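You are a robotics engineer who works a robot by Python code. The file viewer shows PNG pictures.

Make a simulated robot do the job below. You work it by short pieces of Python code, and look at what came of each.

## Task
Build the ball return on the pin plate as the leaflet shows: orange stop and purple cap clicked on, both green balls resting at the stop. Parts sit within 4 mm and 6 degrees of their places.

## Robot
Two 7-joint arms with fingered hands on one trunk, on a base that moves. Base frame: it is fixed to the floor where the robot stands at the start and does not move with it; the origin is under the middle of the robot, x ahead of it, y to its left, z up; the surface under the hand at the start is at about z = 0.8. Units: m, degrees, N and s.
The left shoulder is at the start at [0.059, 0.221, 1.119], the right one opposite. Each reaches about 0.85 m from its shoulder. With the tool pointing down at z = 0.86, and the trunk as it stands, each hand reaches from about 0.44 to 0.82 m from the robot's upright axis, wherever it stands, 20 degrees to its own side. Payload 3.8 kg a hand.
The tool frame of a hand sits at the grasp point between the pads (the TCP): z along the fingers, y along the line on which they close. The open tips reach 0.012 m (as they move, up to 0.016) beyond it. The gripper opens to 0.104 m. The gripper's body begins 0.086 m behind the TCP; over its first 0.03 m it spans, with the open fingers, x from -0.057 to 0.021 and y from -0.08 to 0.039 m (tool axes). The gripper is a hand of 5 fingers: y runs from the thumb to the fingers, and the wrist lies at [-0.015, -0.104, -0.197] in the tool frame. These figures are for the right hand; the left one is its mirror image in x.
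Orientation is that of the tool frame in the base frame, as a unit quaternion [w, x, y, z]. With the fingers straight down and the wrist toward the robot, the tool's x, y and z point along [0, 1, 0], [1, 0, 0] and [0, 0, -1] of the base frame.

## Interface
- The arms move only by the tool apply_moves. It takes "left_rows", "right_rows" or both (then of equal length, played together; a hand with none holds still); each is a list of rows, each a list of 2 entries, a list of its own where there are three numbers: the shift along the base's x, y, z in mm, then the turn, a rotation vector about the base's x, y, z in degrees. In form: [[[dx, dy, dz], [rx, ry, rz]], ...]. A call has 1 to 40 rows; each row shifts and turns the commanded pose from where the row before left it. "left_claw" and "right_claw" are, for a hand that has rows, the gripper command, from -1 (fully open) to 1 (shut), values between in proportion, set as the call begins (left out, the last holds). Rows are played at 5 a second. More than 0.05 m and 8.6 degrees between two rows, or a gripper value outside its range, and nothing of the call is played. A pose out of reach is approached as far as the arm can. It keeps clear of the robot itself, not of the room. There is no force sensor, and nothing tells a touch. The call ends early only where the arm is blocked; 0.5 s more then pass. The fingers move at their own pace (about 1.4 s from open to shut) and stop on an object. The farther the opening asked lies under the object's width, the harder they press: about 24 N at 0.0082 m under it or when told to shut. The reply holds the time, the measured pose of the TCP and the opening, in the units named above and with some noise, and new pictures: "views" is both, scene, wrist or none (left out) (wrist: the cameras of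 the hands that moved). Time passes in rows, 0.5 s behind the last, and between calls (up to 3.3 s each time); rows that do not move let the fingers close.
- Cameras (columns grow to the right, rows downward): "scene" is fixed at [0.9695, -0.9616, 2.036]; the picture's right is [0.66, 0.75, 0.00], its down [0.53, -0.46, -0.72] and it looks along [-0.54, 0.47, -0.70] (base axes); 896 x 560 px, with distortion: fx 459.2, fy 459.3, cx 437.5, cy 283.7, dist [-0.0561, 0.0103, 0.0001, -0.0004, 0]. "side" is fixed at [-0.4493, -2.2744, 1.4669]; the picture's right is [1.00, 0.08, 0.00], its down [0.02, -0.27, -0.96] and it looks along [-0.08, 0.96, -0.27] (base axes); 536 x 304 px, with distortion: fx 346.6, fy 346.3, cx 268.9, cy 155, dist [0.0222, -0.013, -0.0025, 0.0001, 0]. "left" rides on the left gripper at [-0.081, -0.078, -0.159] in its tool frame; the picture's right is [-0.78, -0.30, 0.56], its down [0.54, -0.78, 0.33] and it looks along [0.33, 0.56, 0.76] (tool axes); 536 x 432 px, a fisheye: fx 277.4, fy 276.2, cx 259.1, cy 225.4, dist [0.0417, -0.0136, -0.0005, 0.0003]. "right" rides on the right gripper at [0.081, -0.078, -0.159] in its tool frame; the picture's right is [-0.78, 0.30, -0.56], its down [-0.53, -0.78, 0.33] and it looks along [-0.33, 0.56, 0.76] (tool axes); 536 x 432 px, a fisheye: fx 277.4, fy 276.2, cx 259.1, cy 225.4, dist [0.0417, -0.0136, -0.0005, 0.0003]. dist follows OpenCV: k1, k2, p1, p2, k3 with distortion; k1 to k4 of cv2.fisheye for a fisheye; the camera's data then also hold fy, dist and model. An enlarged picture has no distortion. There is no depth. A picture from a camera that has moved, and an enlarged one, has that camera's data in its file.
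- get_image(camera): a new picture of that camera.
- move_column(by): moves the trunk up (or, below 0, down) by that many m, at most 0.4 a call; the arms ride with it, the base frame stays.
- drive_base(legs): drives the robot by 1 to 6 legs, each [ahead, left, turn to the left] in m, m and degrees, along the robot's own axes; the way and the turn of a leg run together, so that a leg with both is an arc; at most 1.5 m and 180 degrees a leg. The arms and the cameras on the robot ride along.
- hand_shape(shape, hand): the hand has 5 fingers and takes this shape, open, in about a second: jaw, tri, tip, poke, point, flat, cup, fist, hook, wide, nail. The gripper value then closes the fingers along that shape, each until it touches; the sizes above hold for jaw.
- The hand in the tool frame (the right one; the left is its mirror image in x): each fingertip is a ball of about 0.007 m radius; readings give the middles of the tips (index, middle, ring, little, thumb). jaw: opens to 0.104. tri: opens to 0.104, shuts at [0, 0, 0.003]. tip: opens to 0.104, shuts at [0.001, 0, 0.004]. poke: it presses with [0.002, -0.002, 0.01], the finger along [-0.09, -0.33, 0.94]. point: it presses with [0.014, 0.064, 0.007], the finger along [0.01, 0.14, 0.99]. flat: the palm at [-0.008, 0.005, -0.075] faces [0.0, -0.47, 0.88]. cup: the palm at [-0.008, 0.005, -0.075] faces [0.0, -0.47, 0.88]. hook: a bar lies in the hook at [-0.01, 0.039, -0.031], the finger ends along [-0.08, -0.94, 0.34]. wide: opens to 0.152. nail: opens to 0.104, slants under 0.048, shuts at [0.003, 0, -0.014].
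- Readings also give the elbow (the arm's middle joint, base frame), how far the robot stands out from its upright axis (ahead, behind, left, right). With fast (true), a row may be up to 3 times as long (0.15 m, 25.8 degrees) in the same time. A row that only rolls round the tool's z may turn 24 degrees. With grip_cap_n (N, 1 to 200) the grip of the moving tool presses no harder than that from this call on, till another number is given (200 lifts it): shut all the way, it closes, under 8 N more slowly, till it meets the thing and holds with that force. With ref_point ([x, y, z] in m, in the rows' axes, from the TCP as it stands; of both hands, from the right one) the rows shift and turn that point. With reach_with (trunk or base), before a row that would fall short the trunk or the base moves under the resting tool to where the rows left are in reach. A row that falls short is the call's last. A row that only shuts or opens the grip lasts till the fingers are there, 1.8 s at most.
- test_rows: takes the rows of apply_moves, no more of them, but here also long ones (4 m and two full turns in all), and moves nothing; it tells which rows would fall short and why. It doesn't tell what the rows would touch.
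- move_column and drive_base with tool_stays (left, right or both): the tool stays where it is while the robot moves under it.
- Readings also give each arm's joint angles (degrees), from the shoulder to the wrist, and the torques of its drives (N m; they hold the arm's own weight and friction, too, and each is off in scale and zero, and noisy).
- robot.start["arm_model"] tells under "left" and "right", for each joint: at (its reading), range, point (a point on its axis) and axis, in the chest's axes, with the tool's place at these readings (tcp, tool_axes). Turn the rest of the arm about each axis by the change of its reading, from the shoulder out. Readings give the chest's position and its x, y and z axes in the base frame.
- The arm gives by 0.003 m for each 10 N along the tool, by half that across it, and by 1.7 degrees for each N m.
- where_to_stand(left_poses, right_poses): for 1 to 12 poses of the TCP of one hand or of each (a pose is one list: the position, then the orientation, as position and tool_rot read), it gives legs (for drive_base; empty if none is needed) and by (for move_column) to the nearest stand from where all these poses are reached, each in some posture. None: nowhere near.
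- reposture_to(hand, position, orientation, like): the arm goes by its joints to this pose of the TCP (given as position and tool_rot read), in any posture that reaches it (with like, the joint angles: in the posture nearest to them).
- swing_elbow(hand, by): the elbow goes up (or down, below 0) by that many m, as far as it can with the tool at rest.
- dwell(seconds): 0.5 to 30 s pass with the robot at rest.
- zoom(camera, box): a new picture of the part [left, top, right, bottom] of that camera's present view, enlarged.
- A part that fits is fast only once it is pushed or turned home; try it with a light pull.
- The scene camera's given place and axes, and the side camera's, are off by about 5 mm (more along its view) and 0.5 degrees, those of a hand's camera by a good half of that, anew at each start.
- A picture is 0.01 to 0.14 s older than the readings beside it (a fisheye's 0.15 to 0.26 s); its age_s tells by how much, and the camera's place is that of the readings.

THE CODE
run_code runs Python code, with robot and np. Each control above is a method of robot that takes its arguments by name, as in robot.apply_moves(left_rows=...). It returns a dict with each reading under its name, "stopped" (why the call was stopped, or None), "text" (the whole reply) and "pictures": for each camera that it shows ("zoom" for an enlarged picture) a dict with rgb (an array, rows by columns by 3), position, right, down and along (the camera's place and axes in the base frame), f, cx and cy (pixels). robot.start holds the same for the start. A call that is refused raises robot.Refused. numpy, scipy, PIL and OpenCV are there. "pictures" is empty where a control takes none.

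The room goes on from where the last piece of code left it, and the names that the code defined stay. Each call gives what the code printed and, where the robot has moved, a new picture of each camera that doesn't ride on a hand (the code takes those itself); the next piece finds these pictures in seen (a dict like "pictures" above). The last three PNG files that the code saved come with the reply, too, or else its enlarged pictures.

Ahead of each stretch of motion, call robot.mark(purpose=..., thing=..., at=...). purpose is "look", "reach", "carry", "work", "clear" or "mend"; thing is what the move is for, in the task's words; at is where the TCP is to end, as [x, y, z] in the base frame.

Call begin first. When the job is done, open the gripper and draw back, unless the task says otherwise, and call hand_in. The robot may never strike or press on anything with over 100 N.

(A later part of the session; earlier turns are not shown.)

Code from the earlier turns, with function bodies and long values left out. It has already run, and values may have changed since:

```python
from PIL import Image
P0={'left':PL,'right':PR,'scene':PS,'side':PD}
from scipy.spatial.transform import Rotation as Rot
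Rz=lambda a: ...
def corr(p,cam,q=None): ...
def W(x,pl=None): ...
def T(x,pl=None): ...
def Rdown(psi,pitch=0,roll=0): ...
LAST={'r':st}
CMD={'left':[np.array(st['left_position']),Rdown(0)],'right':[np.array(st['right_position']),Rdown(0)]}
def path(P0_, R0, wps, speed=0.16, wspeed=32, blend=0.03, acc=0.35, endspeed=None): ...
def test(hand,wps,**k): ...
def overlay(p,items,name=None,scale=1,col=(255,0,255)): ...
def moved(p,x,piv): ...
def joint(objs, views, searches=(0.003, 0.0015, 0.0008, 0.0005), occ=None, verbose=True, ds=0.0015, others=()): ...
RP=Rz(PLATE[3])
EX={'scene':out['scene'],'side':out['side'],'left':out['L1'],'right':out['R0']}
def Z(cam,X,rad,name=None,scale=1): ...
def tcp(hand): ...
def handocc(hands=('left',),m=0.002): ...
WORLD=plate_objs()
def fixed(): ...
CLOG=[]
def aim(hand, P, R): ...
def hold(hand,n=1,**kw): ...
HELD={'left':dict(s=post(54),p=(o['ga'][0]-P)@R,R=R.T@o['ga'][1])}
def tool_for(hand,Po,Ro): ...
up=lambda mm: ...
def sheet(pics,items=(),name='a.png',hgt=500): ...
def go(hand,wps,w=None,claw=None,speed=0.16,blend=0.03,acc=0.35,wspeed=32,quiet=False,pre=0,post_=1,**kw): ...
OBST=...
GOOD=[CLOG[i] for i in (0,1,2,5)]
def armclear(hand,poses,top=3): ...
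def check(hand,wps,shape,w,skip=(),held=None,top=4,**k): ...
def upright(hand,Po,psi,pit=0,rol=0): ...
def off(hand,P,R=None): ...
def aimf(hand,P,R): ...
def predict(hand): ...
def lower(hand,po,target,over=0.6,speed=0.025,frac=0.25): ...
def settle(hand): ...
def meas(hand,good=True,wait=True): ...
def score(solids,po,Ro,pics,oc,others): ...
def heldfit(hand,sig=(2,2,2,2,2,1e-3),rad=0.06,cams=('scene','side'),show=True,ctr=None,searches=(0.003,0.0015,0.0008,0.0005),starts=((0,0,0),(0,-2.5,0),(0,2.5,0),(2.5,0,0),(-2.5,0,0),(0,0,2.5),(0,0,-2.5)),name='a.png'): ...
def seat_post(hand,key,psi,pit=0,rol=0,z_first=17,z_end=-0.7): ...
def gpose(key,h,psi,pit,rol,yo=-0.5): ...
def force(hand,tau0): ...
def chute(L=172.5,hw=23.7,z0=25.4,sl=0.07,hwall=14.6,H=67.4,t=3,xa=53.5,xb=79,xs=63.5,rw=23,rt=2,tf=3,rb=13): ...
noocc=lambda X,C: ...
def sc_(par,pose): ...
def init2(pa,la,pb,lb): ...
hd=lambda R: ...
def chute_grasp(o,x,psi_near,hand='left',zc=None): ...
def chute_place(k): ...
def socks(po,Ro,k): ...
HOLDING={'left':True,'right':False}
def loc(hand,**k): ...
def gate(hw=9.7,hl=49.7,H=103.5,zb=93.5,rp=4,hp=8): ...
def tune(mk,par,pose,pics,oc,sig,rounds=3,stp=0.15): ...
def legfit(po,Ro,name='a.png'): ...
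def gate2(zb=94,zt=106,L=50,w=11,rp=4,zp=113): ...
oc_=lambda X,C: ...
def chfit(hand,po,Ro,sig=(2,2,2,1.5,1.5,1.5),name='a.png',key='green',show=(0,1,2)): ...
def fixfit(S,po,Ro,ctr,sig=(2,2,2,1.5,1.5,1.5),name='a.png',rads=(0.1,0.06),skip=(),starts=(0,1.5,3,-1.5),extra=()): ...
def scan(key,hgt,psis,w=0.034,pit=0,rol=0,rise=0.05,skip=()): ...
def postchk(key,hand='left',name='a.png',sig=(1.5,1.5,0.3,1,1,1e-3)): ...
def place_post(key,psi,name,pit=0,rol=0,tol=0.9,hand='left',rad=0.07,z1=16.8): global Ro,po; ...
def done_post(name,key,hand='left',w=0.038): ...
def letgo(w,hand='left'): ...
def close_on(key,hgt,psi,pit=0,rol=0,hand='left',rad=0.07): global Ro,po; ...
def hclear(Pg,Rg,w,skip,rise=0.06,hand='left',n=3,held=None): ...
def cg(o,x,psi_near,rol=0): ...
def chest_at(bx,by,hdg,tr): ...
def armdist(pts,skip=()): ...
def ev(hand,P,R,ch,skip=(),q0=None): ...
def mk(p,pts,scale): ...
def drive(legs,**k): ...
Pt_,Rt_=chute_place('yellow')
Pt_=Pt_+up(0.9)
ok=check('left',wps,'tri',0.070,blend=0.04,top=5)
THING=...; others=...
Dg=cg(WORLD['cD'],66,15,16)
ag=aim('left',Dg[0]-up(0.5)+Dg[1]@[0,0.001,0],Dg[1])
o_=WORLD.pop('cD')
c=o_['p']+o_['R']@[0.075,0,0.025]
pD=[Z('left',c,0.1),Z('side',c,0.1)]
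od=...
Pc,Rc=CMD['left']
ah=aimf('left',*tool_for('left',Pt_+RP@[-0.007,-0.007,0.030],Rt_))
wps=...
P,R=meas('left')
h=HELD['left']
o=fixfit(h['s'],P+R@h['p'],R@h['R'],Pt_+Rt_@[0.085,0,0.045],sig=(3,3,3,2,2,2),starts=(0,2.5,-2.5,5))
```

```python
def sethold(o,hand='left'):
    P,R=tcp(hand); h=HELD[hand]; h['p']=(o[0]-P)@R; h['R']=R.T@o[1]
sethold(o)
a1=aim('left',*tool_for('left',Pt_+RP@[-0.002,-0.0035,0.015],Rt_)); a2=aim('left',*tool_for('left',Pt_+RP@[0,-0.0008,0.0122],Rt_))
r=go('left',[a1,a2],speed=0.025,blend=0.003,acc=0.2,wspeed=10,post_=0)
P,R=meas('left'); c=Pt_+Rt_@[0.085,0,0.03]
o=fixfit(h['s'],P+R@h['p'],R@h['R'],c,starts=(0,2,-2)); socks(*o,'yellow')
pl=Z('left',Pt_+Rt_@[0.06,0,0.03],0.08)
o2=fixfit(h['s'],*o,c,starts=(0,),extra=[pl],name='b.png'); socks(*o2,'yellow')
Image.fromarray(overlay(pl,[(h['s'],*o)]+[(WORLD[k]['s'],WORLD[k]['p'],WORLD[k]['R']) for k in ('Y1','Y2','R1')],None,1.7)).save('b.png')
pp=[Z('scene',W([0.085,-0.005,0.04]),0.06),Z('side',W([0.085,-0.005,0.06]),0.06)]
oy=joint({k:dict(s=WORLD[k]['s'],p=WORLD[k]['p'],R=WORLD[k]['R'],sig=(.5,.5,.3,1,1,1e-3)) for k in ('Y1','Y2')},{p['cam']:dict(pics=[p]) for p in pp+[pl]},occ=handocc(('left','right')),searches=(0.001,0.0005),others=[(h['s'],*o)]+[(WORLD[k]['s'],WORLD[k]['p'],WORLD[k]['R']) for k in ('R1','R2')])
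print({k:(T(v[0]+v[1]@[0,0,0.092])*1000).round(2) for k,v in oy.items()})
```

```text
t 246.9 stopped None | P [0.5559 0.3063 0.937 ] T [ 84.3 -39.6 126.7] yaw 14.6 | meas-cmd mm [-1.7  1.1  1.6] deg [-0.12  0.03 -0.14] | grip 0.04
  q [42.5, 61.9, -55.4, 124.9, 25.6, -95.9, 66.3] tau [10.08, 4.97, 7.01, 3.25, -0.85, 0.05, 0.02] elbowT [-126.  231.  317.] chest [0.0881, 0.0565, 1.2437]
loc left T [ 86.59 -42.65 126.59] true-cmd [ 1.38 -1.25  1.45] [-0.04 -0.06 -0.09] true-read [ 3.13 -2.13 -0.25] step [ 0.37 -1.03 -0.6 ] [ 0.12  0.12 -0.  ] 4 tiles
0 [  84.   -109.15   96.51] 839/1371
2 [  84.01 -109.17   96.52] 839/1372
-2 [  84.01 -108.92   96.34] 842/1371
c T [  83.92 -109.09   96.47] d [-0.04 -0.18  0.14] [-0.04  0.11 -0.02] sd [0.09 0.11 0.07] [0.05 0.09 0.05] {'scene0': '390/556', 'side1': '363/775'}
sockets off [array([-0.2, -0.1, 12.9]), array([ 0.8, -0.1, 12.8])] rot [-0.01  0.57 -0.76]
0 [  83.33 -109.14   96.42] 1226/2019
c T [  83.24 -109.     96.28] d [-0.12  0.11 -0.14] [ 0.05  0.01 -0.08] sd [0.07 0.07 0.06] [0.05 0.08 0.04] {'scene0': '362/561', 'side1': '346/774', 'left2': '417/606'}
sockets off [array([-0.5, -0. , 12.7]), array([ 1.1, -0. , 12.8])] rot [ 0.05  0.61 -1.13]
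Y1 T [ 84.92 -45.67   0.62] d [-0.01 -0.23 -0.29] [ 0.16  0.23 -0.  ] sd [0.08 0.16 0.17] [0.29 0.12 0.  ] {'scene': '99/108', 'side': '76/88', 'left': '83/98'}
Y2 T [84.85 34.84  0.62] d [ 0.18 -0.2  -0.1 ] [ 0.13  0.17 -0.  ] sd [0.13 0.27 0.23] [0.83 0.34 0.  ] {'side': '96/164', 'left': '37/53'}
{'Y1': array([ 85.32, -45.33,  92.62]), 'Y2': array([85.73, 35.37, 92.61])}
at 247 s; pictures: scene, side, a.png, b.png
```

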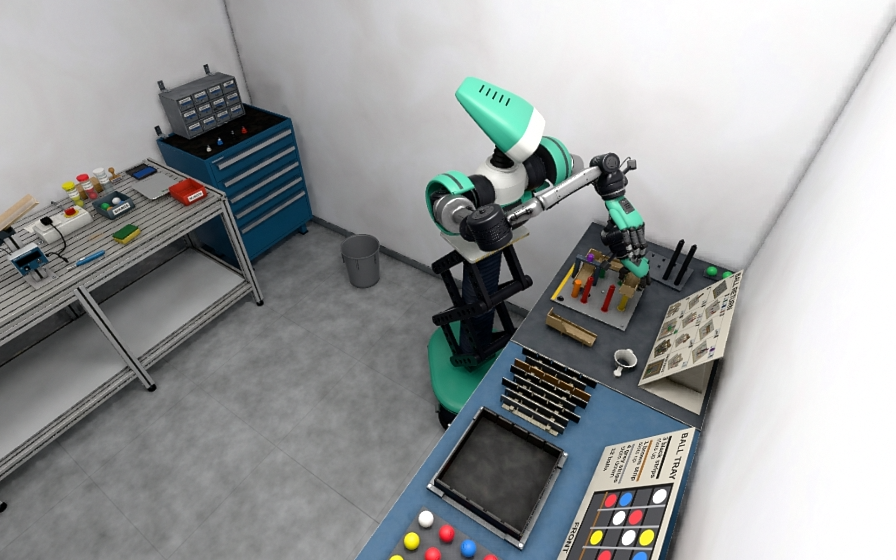

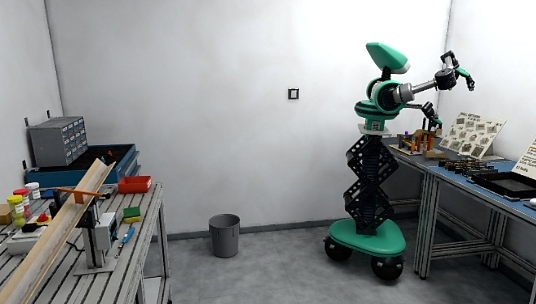

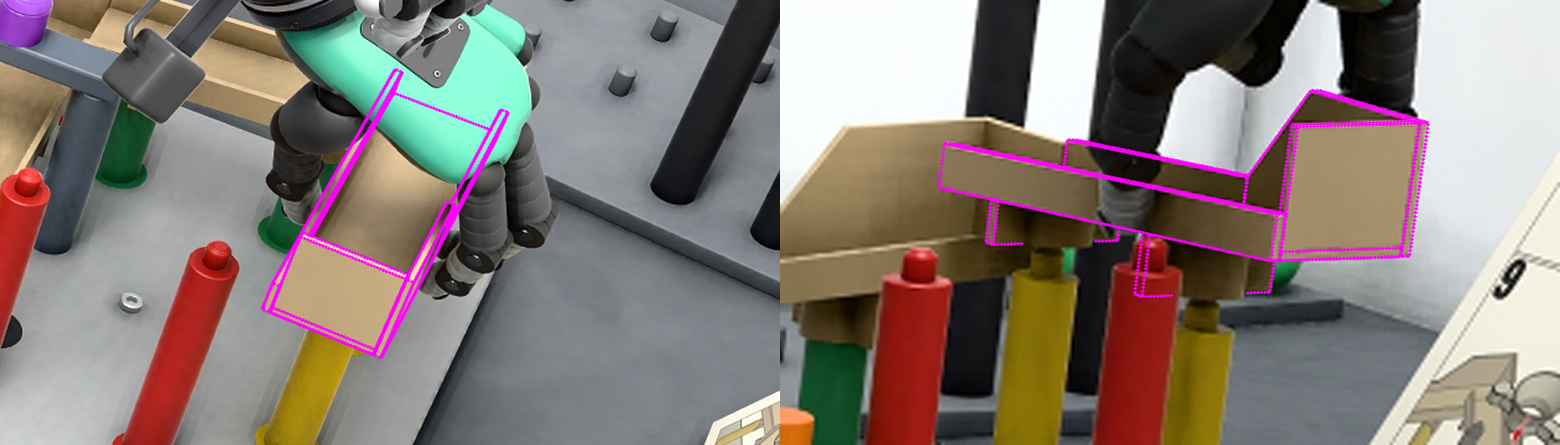

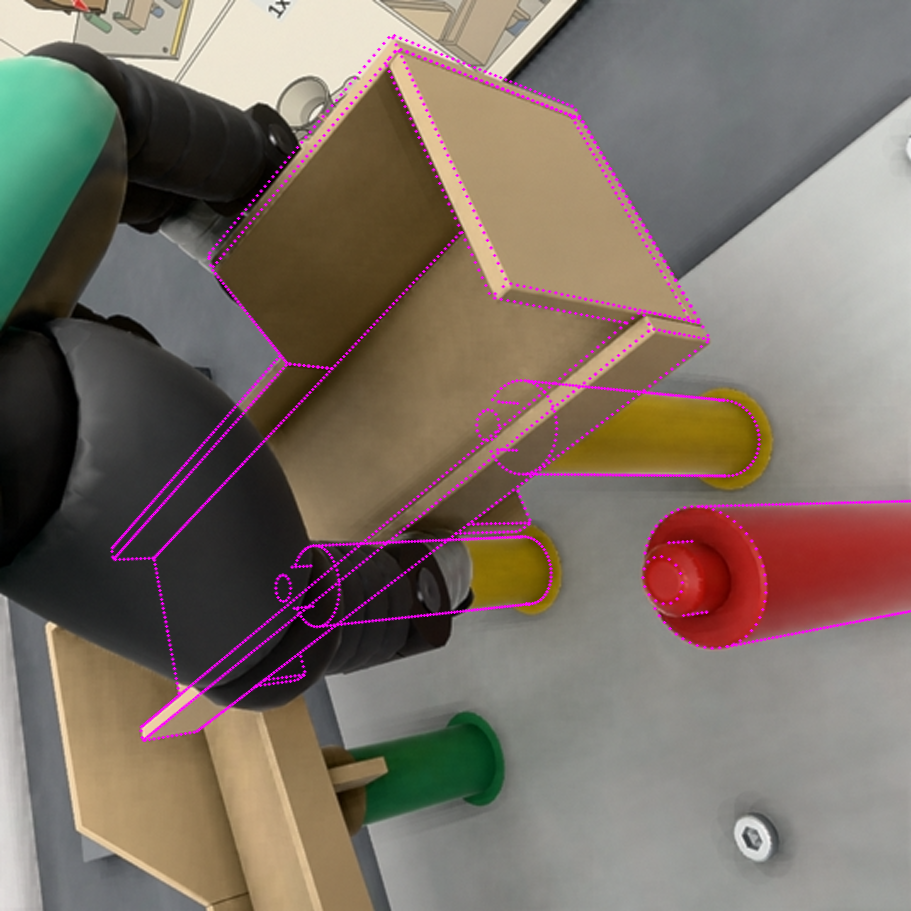

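```python
tau0=np.array(LAST['r']['left_joint torques']); Pc,Rc=CMD['left']
piv=o[0]+o[1]@[0.064,0,0]; Rd=Rot.from_rotvec(RP@np.radians([0,-0.5,0.85])).as_matrix()
P1=piv+Rd@(Pc-piv)+RP@[0.0004,-0.0001,-0.0006]; R1=Rd@Rc
r=go('left',[(P1,R1),(P1-up(12.3),R1)],speed=0.02,blend=0.001,acc=0.2,wspeed=8,post_=0)
robot.dwell(seconds=0.5); print(force('left',tau0))
o=fixfit(h['s'],Pt_,Rt_,Pt_+Rt_@[0.085,0,0.02],starts=(0,2,5)); socks(*o,'yellow')
```

```text
t 248.8 stopped None | P [0.5568 0.3038 0.9242] T [ 84.5 -42.3 113.9] yaw 15.5 | meas-cmd mm [-0.9 -1.4  1.7] deg [-0.48 -0.15 -0.11] | grip 0.0396
  q [42.2, 61.5, -57.6, 123.7, 23.7, -94.7, 68.4] tau [9.08, 4.69, 6.15, 2.85, -0.37, 0.04, 0.04] elbowT [-131.  224.  318.] chest [0.0878, 0.0564, 1.2445]
[ 0.2937 -0.1289  2.919 ]
0 [  85.02 -109.39   85.21] 860/1441
2 [  85.03 -109.53   85.3 ] 852/1442
5 [  85.07 -109.86   85.52] 826/1448
c T [  85.   -109.46   85.25] d [ 0.   -0.07  0.04] [-0.03  0.07  0.01] sd [0.09 0.12 0.07] [0.05 0.1  0.05] {'scene0': '430/580', 'side1': '369/802'}
sockets off [array([-0.1, -0.5,  1.7]), array([-0.3, -0.5,  1.7])] rot [0.01 0.15 0.12]
at 249 s; pictures: scene, side, a.png
```

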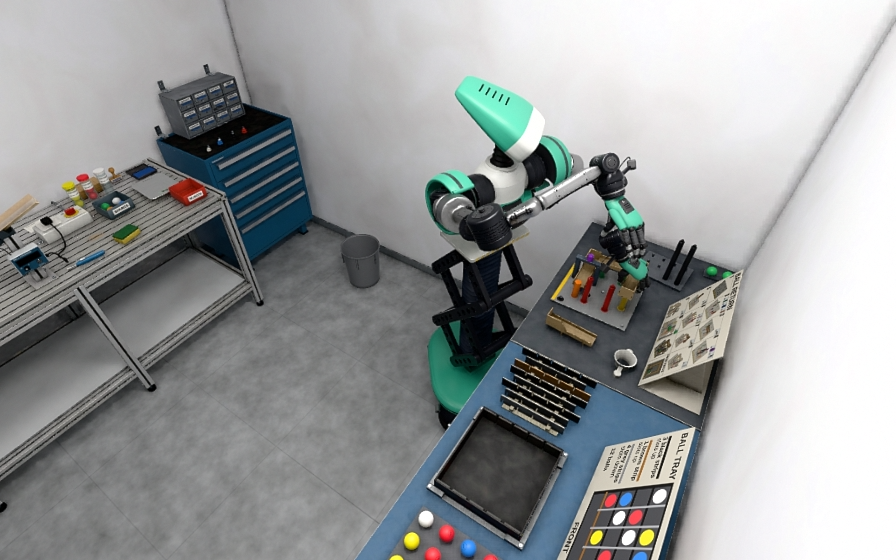

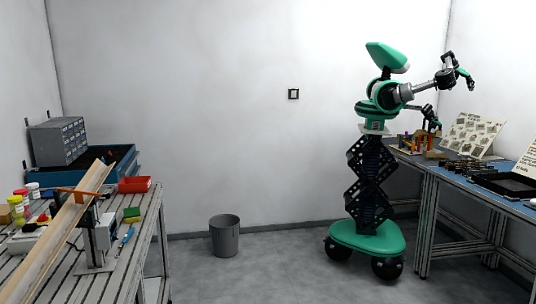

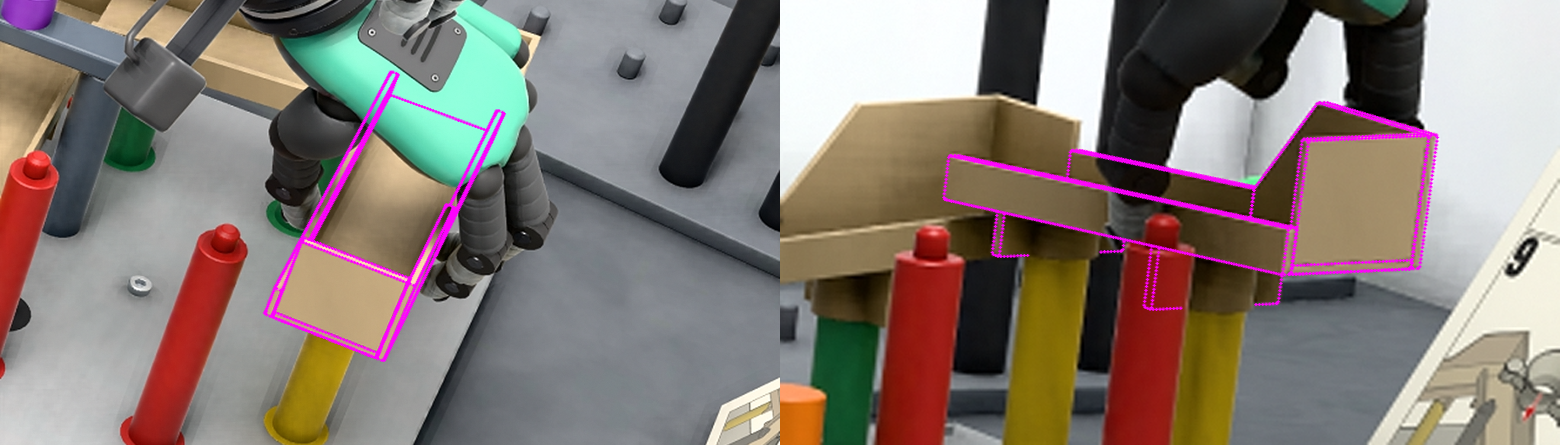

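```python
WORLD['CY']=dict(s=h['s'],p=o[0].copy(),R=o[1].copy())
_cp=chute_place
def chute_place(k):
    o_,h_,z_={'blue':((-0.085,0.109),-90,25),'green':((0.109,0.085),180,55),'yellow':((0.085,-0.109),90,85),'red':((-0.109,-0.085),0,115)}[k]
    return W([o_[0],o_[1],z_/1000]),RP@Rz(np.radians(h_))
oC=WORLD['cC']; oc2=fixfit(oC['s'],oC['p'],oC['R'],oC['p']+oC['R']@[0.085,0,0.02],sig=(2,2,0.3,0.05,0.05,1),skip=('cC',),starts=(0,),name='b.png'); oC.update(p=oc2[0].copy(),R=oc2[1].copy())
Pc,Rc=CMD['left']
Cg=cg(oC,80,-75,0); ag=aimf('left',*Cg)
wps=[(Pc+up(80),Rc),(W([0.04,-0.16,0.20]),Rdown(-25,0,6)),(ag[0]+up(100),ag[1]),ag]
ok=check('left',wps,'tri',0.066,blend=0.04,top=8)
hC=dict(s=oC['s'],p=(oC['p']-Cg[0])@Cg[1],R=Cg[1].T@oC['R']); Pt_,Rt_=chute_place('red'); R2=Rt_@hC['R'].T; Cp=(Pt_-R2@hC['p'],R2)
wps2=wps+[(Cg[0]+up(150),Cg[1]),(Cp[0]+up(45),Cp[1]),Cp]; test('left',wps2,speed=0.25,wspeed=40); armclear('left',path(*CMD['left'],wps2))
print(hclear(*Cp,0.064,('cC',),n=5))
```

```text
0 [-117.75 -257.4    -9.8 ] 1350/1808
c T [-117.75 -257.39   -9.81] d [-0.01  0.01 -0.01] [ 0.   -0.01 -0.01] sd [0.04 0.08 0.05] [0.04 0.03 0.04] {'scene0': '875/978', 'side1': '453/750'}
clear: hand-cC 4.5 @1.00 [9, 40, 4]; hand-CY 7.2 @0.00 [0, -40, 2]; hand-table 17.2 @1.00 [9, 40, 4]; hand-R1 18.0 @0.00 [-5, -47, -16]; hand-Y1 29.8 @0.00 [0, -40, 2]; hand-plate 55.1 @1.00 [0, -47, -16]; hand-R2 62.1 @1.00 [15, -79, -163]; hand-CG 62.8 @0.00 [51, 16, -38]
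arm: [(40, 'CY'), (58, 'R2'), (68, 'R1')] end q [ 50.  47. -77. 108.  66. -44. -15.] elbowT [-98. 162. 287.] max err 0.0000 min margin 11
23 rows: every row is in reach
27 rows: every row is in reach
arm: [(49, 'CY'), (64, 'wall'), (70, 'R2')] end q [ 50.  87. -64. 130.  99. -47. -36.] elbowT [-181.  294.  412.] max err 0.0000 min margin 11
[('R2', 32.0), ('CY', 38.2), ('R1', 52.9), ('GATE', 54.8), ('CAP', 66.7)]
at 249 s; pictures: scene, side, b.png
```

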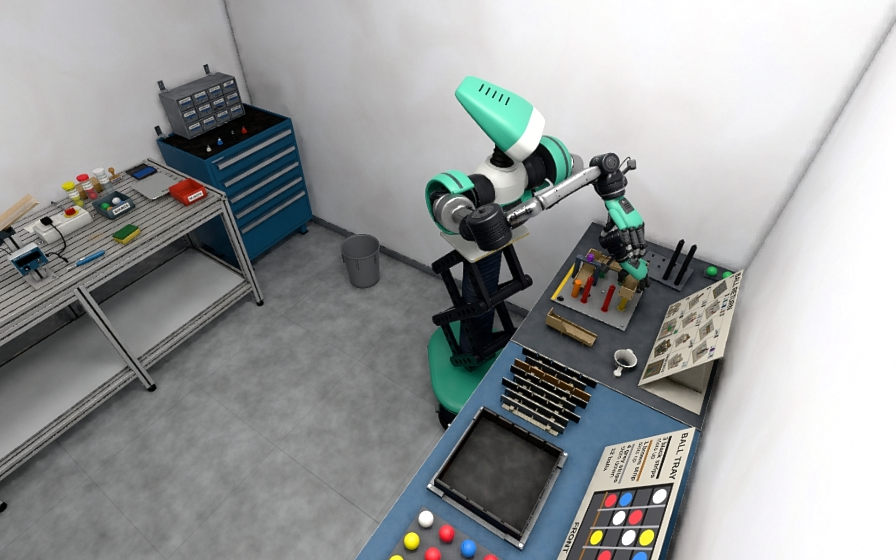

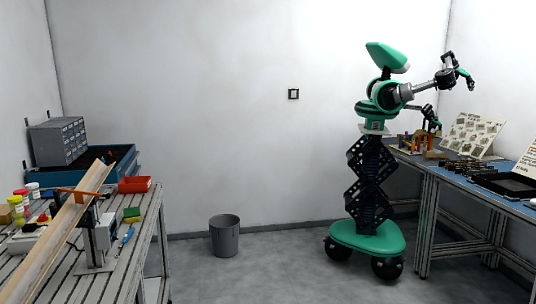

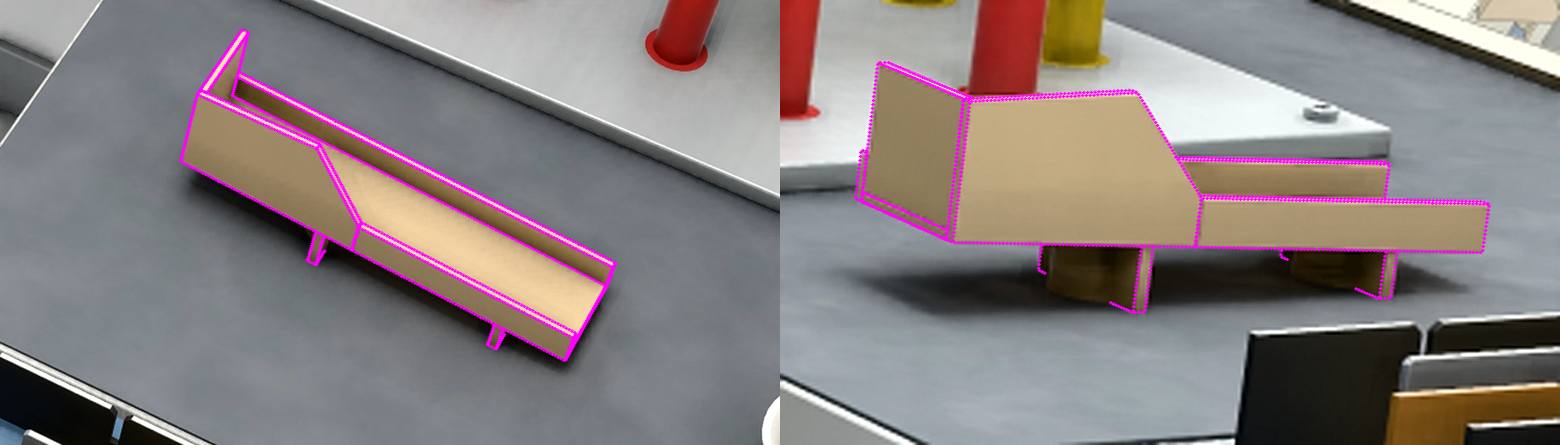

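```python
wps=[(Pc+up(80),Rc),(W([0.04,-0.16,0.20]),Rdown(-25,0,6)),(ag[0]+up(105),ag[1]),(ag[0]+up(30),ag[1])]
letgo(0.068); THING='chute for the red posts'; robot.mark(purpose='reach',thing=THING,at=ag[0].tolist())
r=go('left',wps,blend=0.04,speed=0.16,wspeed=40,post_=0); P,R=meas('left')
c=oC['p']+oC['R']@[0.075,0,0.025]; pl=Z('left',c,0.1)
od=joint({'c':dict(s=oC['s'],p=oC['p'],R=oC['R'],sig=(2,2,1,0.05,0.05,1))},{'l':dict(pics=[pl])},occ=handocc(('left','right')),searches=(0.003,0.0015,0.0008,0.0005))['c']
print('chute in tool',((oC['p']+oC['R']@[0.08,0,0.027]-P)@R*1000).round(1))
o=fixfit(WORLD['CY']['s'],WORLD['CY']['p'],WORLD['CY']['R'],WORLD['CY']['p']+WORLD['CY']['R']@[0.085,0,0.02],starts=(0,),skip=('CY',),name='b.png'); socks(*o,'yellow')
sheet([pl,Z('scene',c+up(80),0.2),Z('side',c+up(80),0.2)],[(oC['s'],oC['p'],oC['R'])],'a.png')
```

```text
t 255.3 stopped None | P [0.4939 0.0648 0.8599] T [ -38.9 -256.4   49.6] yaw -75.6 | meas-cmd mm [-0.9 -2.2  1. ] deg [-0.04  0.41  0.08] | grip 0.0699
  q [41.4, 45.7, -63.2, 111.5, 63.8, -54.1, -16.2] tau [10.64, 1.71, 6.66, 4.53, 0.11, 0.82, 0.03] elbowT [-116.  163.  265.] chest [0.0874, 0.0571, 1.2453]
loc left T [ -38.96 -260.3    50.51] true-cmd [ 0.06 -5.99  1.92] [-0.03 -0.03 -0.93] true-read [ 0.99 -3.7   0.77] step [-0.81  0.34  0.55] [ 0.07  0.03 -0.93] 2 tiles
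c T [-117.29 -257.38   -9.51] d [0.45 0.14 0.3 ] [ 0.01 -0.01 -1.16] sd [0.07 0.13 0.26] [0.05 0.05 0.08] {'l': '466/678'}
chute in tool [ 1.1 -1.6 33.3]
0 [  84.97 -109.34   85.37] 936/1340
c T [  84.96 -109.33   85.37] d [-0.01  0.   -0.  ] [ 0.    0.01 -0.  ] sd [0.1  0.14 0.11] [0.05 0.1  0.03] {'scene0': '711/976', 'side1': '191/330'}
sockets off [array([-0.1, -0.3,  0.3]), array([-0.2, -0.3,  0.2])] rot [-0.05  0.12  0.05]
at 256 s; pictures: scene, side, b.png, a.png
```

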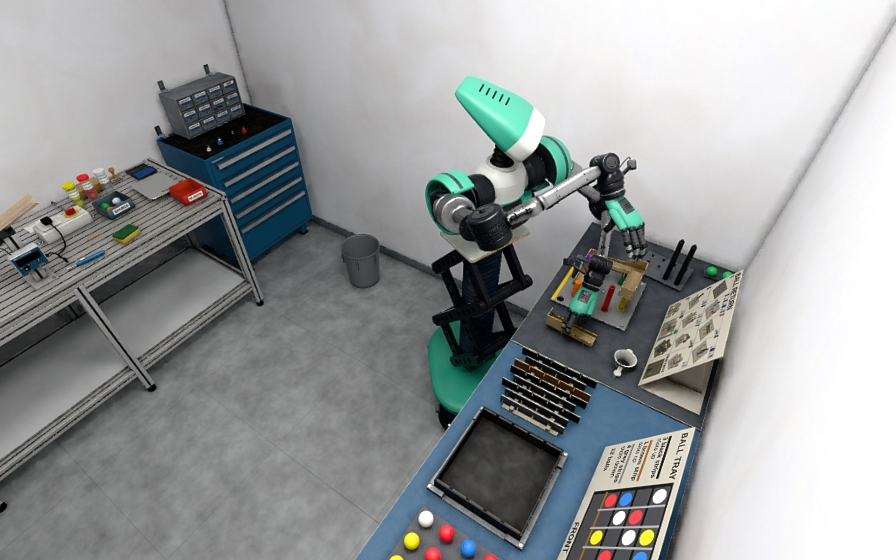

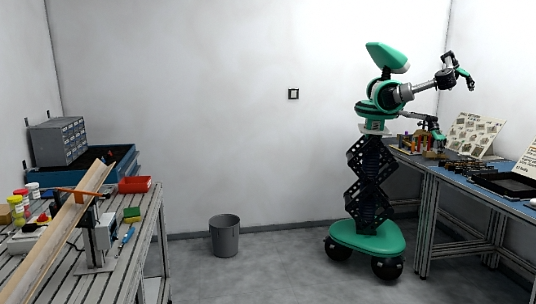

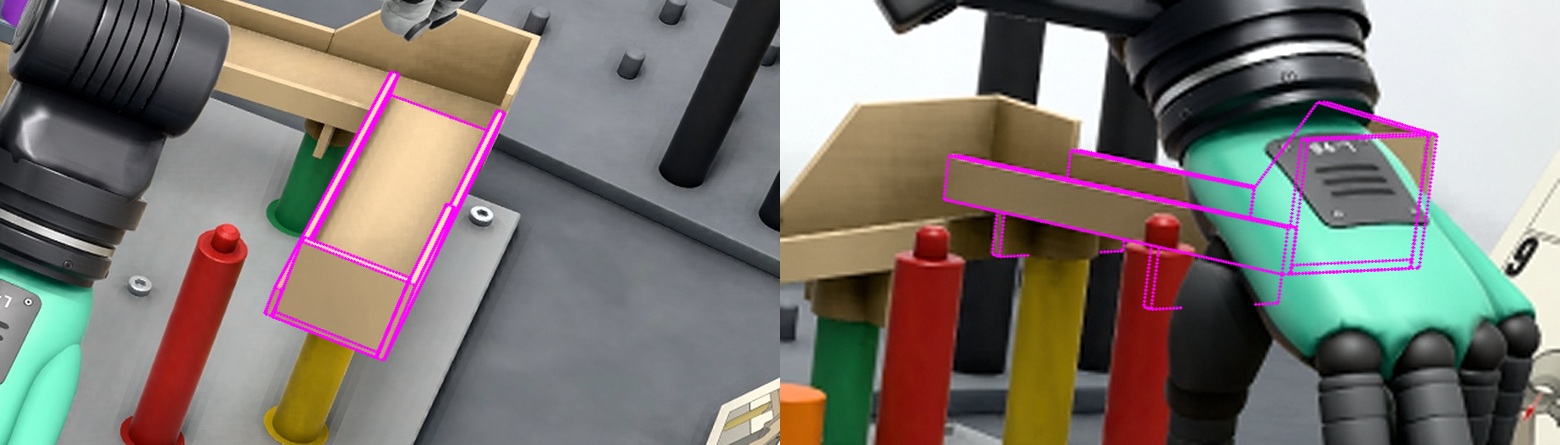

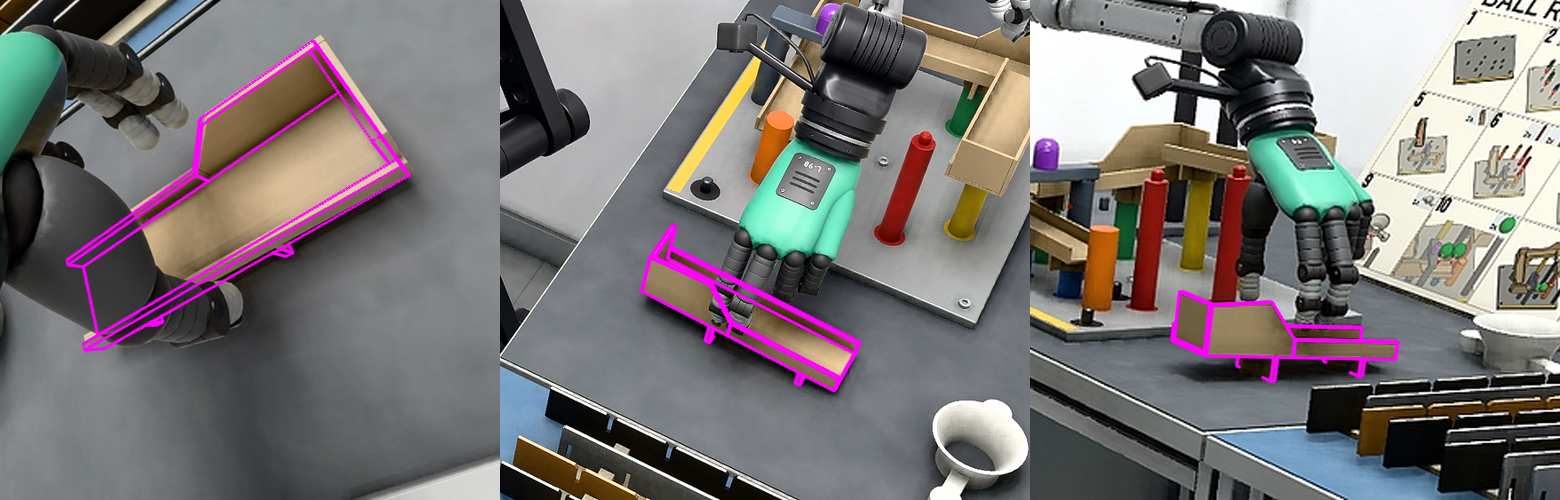

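```python
WORLD['CY'].update(p=o[0].copy(),R=o[1].copy())
GOOD.pop(); CLOG.pop()
def reloc(hand,pics_at,sig=(3,3,3,.25,.25,.25),searches=(0.005,0.003,0.0015,0.0008,0.0005),good=True):
    predict(hand); pc=corr(P0[hand],hand); piv=tcp(hand)[0]; pics=[Z(hand,c_,r_) for c_,r_ in pics_at]
    oth=[]
    if HOLDING[hand]: P,R=tcp(hand); oth=[(HELD[hand]['s'],P+R@HELD[hand]['p'],R@HELD[hand]['R'])]
    d=joint(fixed(),{'h':dict(pics=pics,sig=sig,piv=piv)},searches=searches,occ=handocc((hand,)),others=oth)['h']
    pm=moved(moved(pc,EX[hand],pc['position']),d,piv)
    EX[hand]=np.r_[pm['position']-pc['position'],(Rot.from_rotvec(d[3:])*Rot.from_rotvec(EX[hand][3:])).as_rotvec()]
    P,R=tcp(hand); r=LAST['r']; CLOG.append((hand,P,R,CMD[hand][0].copy(),CMD[hand][1].copy(),np.array(r[hand+'_position']),r[hand+'_joint angles']))
    if good: GOOD.append(CLOG[-1])
    print('T',(T(P)*1000).round(2),'true-cmd',((P-CMD[hand][0])*1000).round(2),np.degrees(Rot.from_matrix(R@CMD[hand][1].T).as_rotvec()).round(2),'true-read',((P-r[hand+'_position'])*1000).round(2)); return P,R
P,R=reloc('left',[(c,0.1)])
print('chute in tool',((oC['p']+oC['R']@[0.08,0,0.027]-P)@R*1000).round(1))
Image.fromarray(overlay(Z('left',c,0.1),[(oC['s'],oC['p'],oC['R'])],None,1.8)).save('a.png')
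```

```text
h  d [-1.7  3.   4.4] [-0.09  0.22  0.12] sd [0.13 0.19 0.44] [0.23 0.2  0.13] {'cC': '182/308'}
T [ -39.12 -257.49   54.37] true-cmd [-0.83 -3.33  5.78] [-0.19  0.16  0.11] true-read [ 0.11 -1.03  4.63]
chute in tool [ 1.5  1.2 37.1]
at 256 s; pictures: a.png
```

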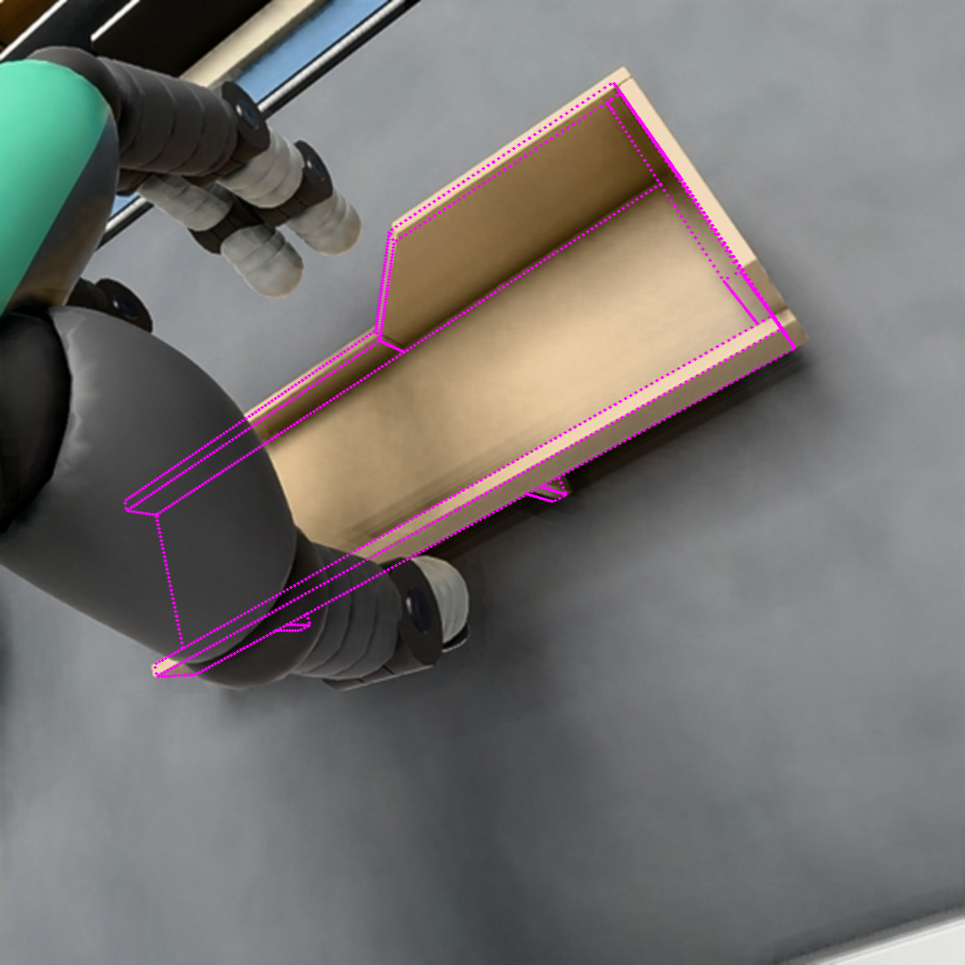

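```python
GOOD.pop(); CLOG.pop()
def reloc(hand,pics_at,keys,sig=(3,3,2,.25,.25,.25),good=True,st=3):
    predict(hand); pc=corr(P0[hand],hand); piv=tcp(hand)[0]; pics=[Z(hand,c_,r_) for c_,r_ in pics_at]
    oth=[]; oc=handocc((hand,)); objs={k:fixed()[k] for k in keys}; best=None
    if HOLDING[hand]: P,R=tcp(hand); oth=[(HELD[hand]['s'],P+R@HELD[hand]['p'],R@HELD[hand]['R'])]
    for s0 in [(0,0,0),(st,0,0),(-st,0,0),(0,st,0),(0,-st,0),(st,st,0),(-st,st,0),(st,-st,0),(-st,-st,0)]:
        d0=np.r_[np.array(s0)/1000,0,0,0]; pp=[dict(moved(p,d0,piv)) for p in pics]
        d=joint(objs,{'h':dict(pics=pp,sig=sig,piv=piv+d0[:3])},searches=(0.0015,0.0008,0.0005),occ=oc,others=oth,verbose=False)['h']+d0
        pp=[moved(p,d,piv) for p in pics]; sc=sum(score(o_['s'],o_['p'],o_['R'],pp,oc,oth)[0] for o_ in objs.values())
        if best is None or sc>best[0]: best=(sc,d)
        print('%.0f'%sc,(d[:3]*1000).round(1),end='; ')
    d=best[1]; pm=moved(moved(pc,EX[hand],pc['position']),d,piv)
    EX[hand]=np.r_[pm['position']-pc['position'],(Rot.from_rotvec(d[3:])*Rot.from_rotvec(EX[hand][3:])).as_rotvec()]
    P,R=tcp(hand); r=LAST['r']; CLOG.append((hand,P,R,CMD[hand][0].copy(),CMD[hand][1].copy(),np.array(r[hand+'_position']),r[hand+'_joint angles']))
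    if good: GOOD.append(CLOG[-1])
    print('\nT',(T(P)*1000).round(2),'true-cmd',((P-CMD[hand][0])*1000).round(2),np.degrees(Rot.from_matrix(R@CMD[hand][1].T).as_rotvec()).round(2),'true-read',((P-r[hand+'_position'])*1000).round(2)); return P,R
P,R=reloc('left',[(c,0.1)],['cC'])
print('chute in tool',((oC['p']+oC['R']@[0.08,0,0.027]-P)@R*1000).round(1))
Image.fromarray(overlay(Z('left',c,0.1),[(oC['s'],oC['p'],oC['R'])],None,1.8)).save('a.png')
```

```text
342 [-0.8 -0.3  1.5]; 346 [ 2.4 -0.2 -0. ]; 317 [-3.2  1.2  0.1]; 556 [ 1.8  2.6 -0. ]; 310 [-0.4 -2.4  0.1]; 536 [1.7 2.6 0. ]; 304 [-2.   4.1 -0.4]; 377 [ 3.  -2.2 -2.5]; 155 [-3.4 -4.1 -2.7]; 
T [ -35.89 -258.78   49.94] true-cmd [ 2.62 -3.72  1.36] [-0.07 -0.    0.24] true-read [ 3.56 -1.43  0.21]
chute in tool [-1.9 -0.  32.7]
at 256 s; pictures: a.png
```

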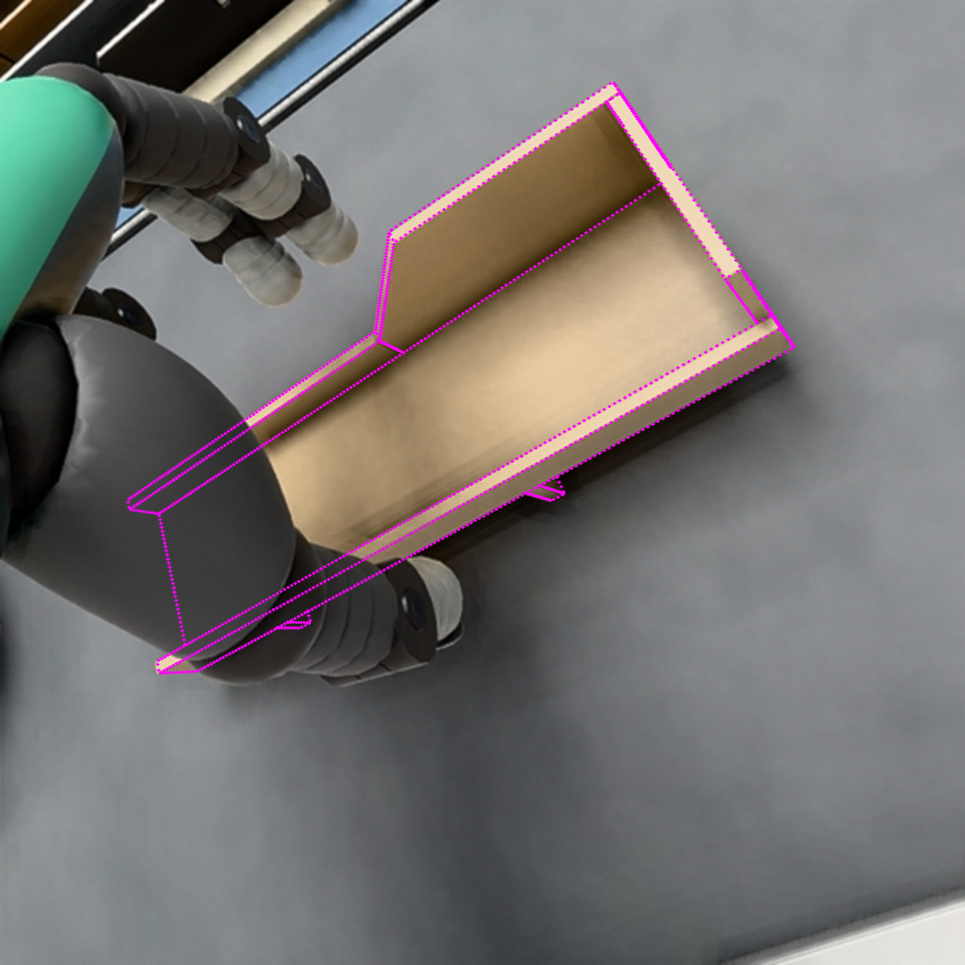

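```python
Cg=cg(oC,81,-75,0); ag=aim('left',Cg[0]-up(0.5)+Cg[1]@[0,0.001,0],Cg[1])
r=go('left',[ag],speed=0.06,post_=0)
r=hold('left',1,claw=1,grip_cap_n=15); robot.dwell(seconds=0.7)
o_=WORLD.pop('cC'); P,R=predict('left')
o=fixfit(o_['s'],o_['p'],o_['R'],c,sig=(2,2,1,1,1,1),starts=(0,2,-2))
HELD['left']=dict(s=o_['s'],p=(o[0]-P)@R,R=R.T@o[1]); HOLDING['left']=True; h=HELD['left']; print(h['p']*1000,LAST['r']['left_fingertips'])
Pc,Rc=CMD['left']
ah=aimf('left',*tool_for('left',Pt_+RP@[-0.007,0.006,0.028],Rt_))
wps=[(Pc+up(110)+RP@[0,0.01,0],Rc),(W([-0.04,-0.17,0.20]),Rc),(ah[0]+up(30),ah[1]),ah]
check('left',wps,'tri',0.046,held=HELD['left'],blend=0.035,top=9)
```

```text
t 256.9 stopped None | P [0.4944 0.0643 0.8298] T [ -38.6 -257.    19.5] yaw -76.1 | meas-cmd mm [-0.1 -0.6  1.2] deg [ 0.12  0.37 -0.16] | grip 0.0699
  q [40.5, 44.4, -65.9, 107.7, 63.0, -50.5, -18.6] tau [10.38, 1.48, 6.66, 4.86, 0.25, 0.8, -0.03] elbowT [-118.  160.  259.] chest [0.0874, 0.0571, 1.2455]
t 258.4 stopped None | P [0.4944 0.0643 0.8301] T [ -38.6 -257.    19.8] yaw -76.0 | meas-cmd mm [-0.1 -0.6  1.5] deg [ 0.12  0.37 -0.03] | grip 0.043
  q [40.5, 44.4, -65.8, 107.8, 63.0, -50.5, -18.5] tau [10.7, 1.41, 6.62, 4.47, 0.18, 0.75, -0.06] elbowT [-118.  160.  259.] chest [0.0874, 0.0571, 1.2455]
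0 [-118.01 -255.71   -9.52] 948/1291
2 [-118.15 -259.49   -9.27] 529/1296
-2 [-118.02 -255.7    -9.52] 948/1290
c T [-118.01 -255.7    -9.53] d [ 0.    0.01 -0.02] [ 0.01 -0.01 -0.  ] sd [0.05 0.09 0.06] [0.08 0.04 0.05] {'scene0': '520/650', 'side1': '353/560'}
[-80.9271  -4.2944  29.2032] [[-0.0092, 0.0248, 0.0053], [0.0093, 0.0262, 0.0031], [0.0254, -0.0081, -0.0561], [0.0376, -0.0086, -0.0612], [-0.0001, -0.0356, 0.0029]]
clear: part-table -1.1 @0.00 [-19, 18, 29]; part-CY 10.3 @1.00 [92, 18, 12]; hand-table 17.0 @0.00 [9, 30, 4]; part-R2 17.2 @1.00 [-8, 4, 29]; part-R1 17.3 @1.00 [68, 6, 29]; hand-R2 39.3 @1.00 [-9, 30, 3]; hand-CY 48.1 @0.02 [15, -91, -180]; hand-plate 63.5 @0.00 [0, -38, -16]; part-Y1 64.2 @1.00 [92, -30, 16]
arm: [(40, 'CY'), (58, 'CAP'), (58, 'R2')] end q [ 39.  90. -49. 132. 103. -48. -38.] elbowT [-192.  301.  428.] max err 0.0000 min margin 11
13 rows: every row is in reach
at 259 s; pictures: scene, side, a.png
```

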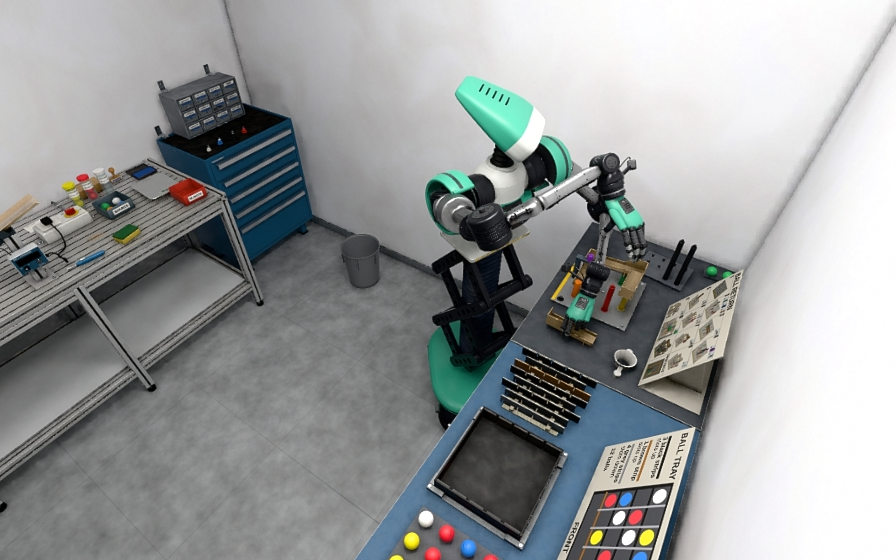

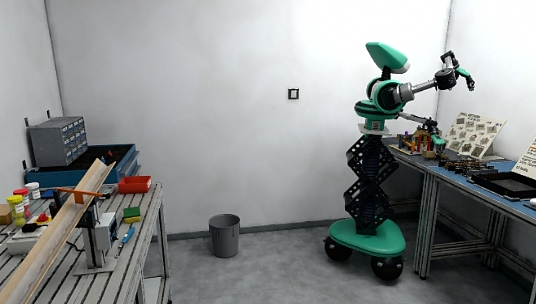

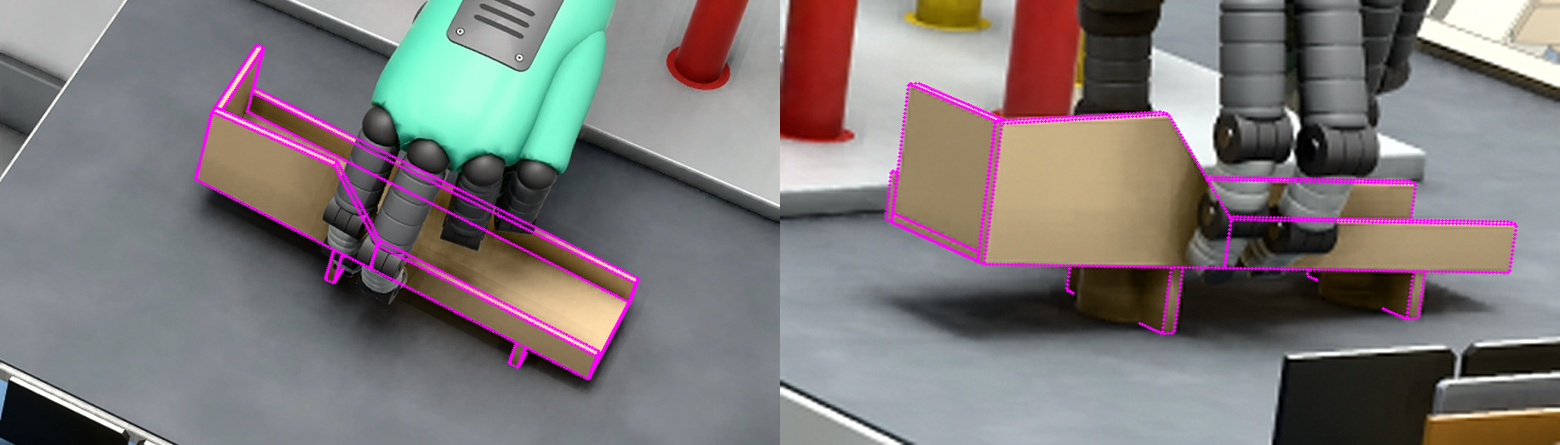

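```python
robot.mark(purpose='carry',thing=THING,at=tool_for('left',Pt_,Rt_)[0].tolist())
r=go('left',wps,blend=0.035,speed=0.14,post_=0)
P,R=meas('left'); c=Pt_+Rt_@[0.085,0,0.045]
o=fixfit(h['s'],P+R@h['p'],R@h['R'],c,sig=(3,3,3,2,2,2),starts=(0,2.5,-2.5,5,-5)); socks(*o,'red'); print(LAST['r']['left_fingertips'])
```

```text
t 262.5 stopped None | P [0.4509 0.2369 0.981 ] T [-35.3 -79.  170.7] yaw -75.7 | meas-cmd mm [ 0.1 -0.7  0.4] deg [-0.21  0.34 -0.47] | grip 0.0397
  q [37.0, 90.1, -46.8, 131.9, 104.1, -48.9, -38.1] tau [7.28, 6.34, 6.97, 1.47, 0.37, 0.72, 0.03] elbowT [-191.  299.  428.] chest [0.0875, 0.0572, 1.2455]
loc left T [-34.   -82.   171.69] true-cmd [ 2.09 -3.27  1.37] [-0.15  0.43 -0.33] true-read [ 2.09 -2.35  0.75] step [0.14 2.05 0.2 ] [ 0.03  0.48 -0.28] 4 tiles
0 [-115.2   -79.12  143.29] 913/1319
2.5 [-115.2   -79.14  143.3 ] 914/1319
-2.5 [-115.2   -79.12  143.29] 914/1319
5 [-115.19  -80.81  144.59] 755/1320
-5 [-114.99  -75.98  140.64] 641/1313
c T [-115.21  -79.13  143.29] d [-0.02  0.01 -0.01] [0.01 0.02 0.01] sd [0.05 0.12 0.06] [0.08 0.05 0.07] {'scene0': '558/658', 'side1': '326/581'}
sockets off [array([-6.2,  6.6, 27.1]), array([-6.2,  7.5, 25.7])] rot [-0.18  1.04  0.64]
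[[-0.009, 0.0253, 0.0041], [0.0091, 0.0258, 0.0041], [0.0249, -0.0054, -0.065], [0.0372, -0.0059, -0.0706], [-0.0009, -0.0312, 0.0021]]
at 263 s; pictures: scene, side, a.png
```

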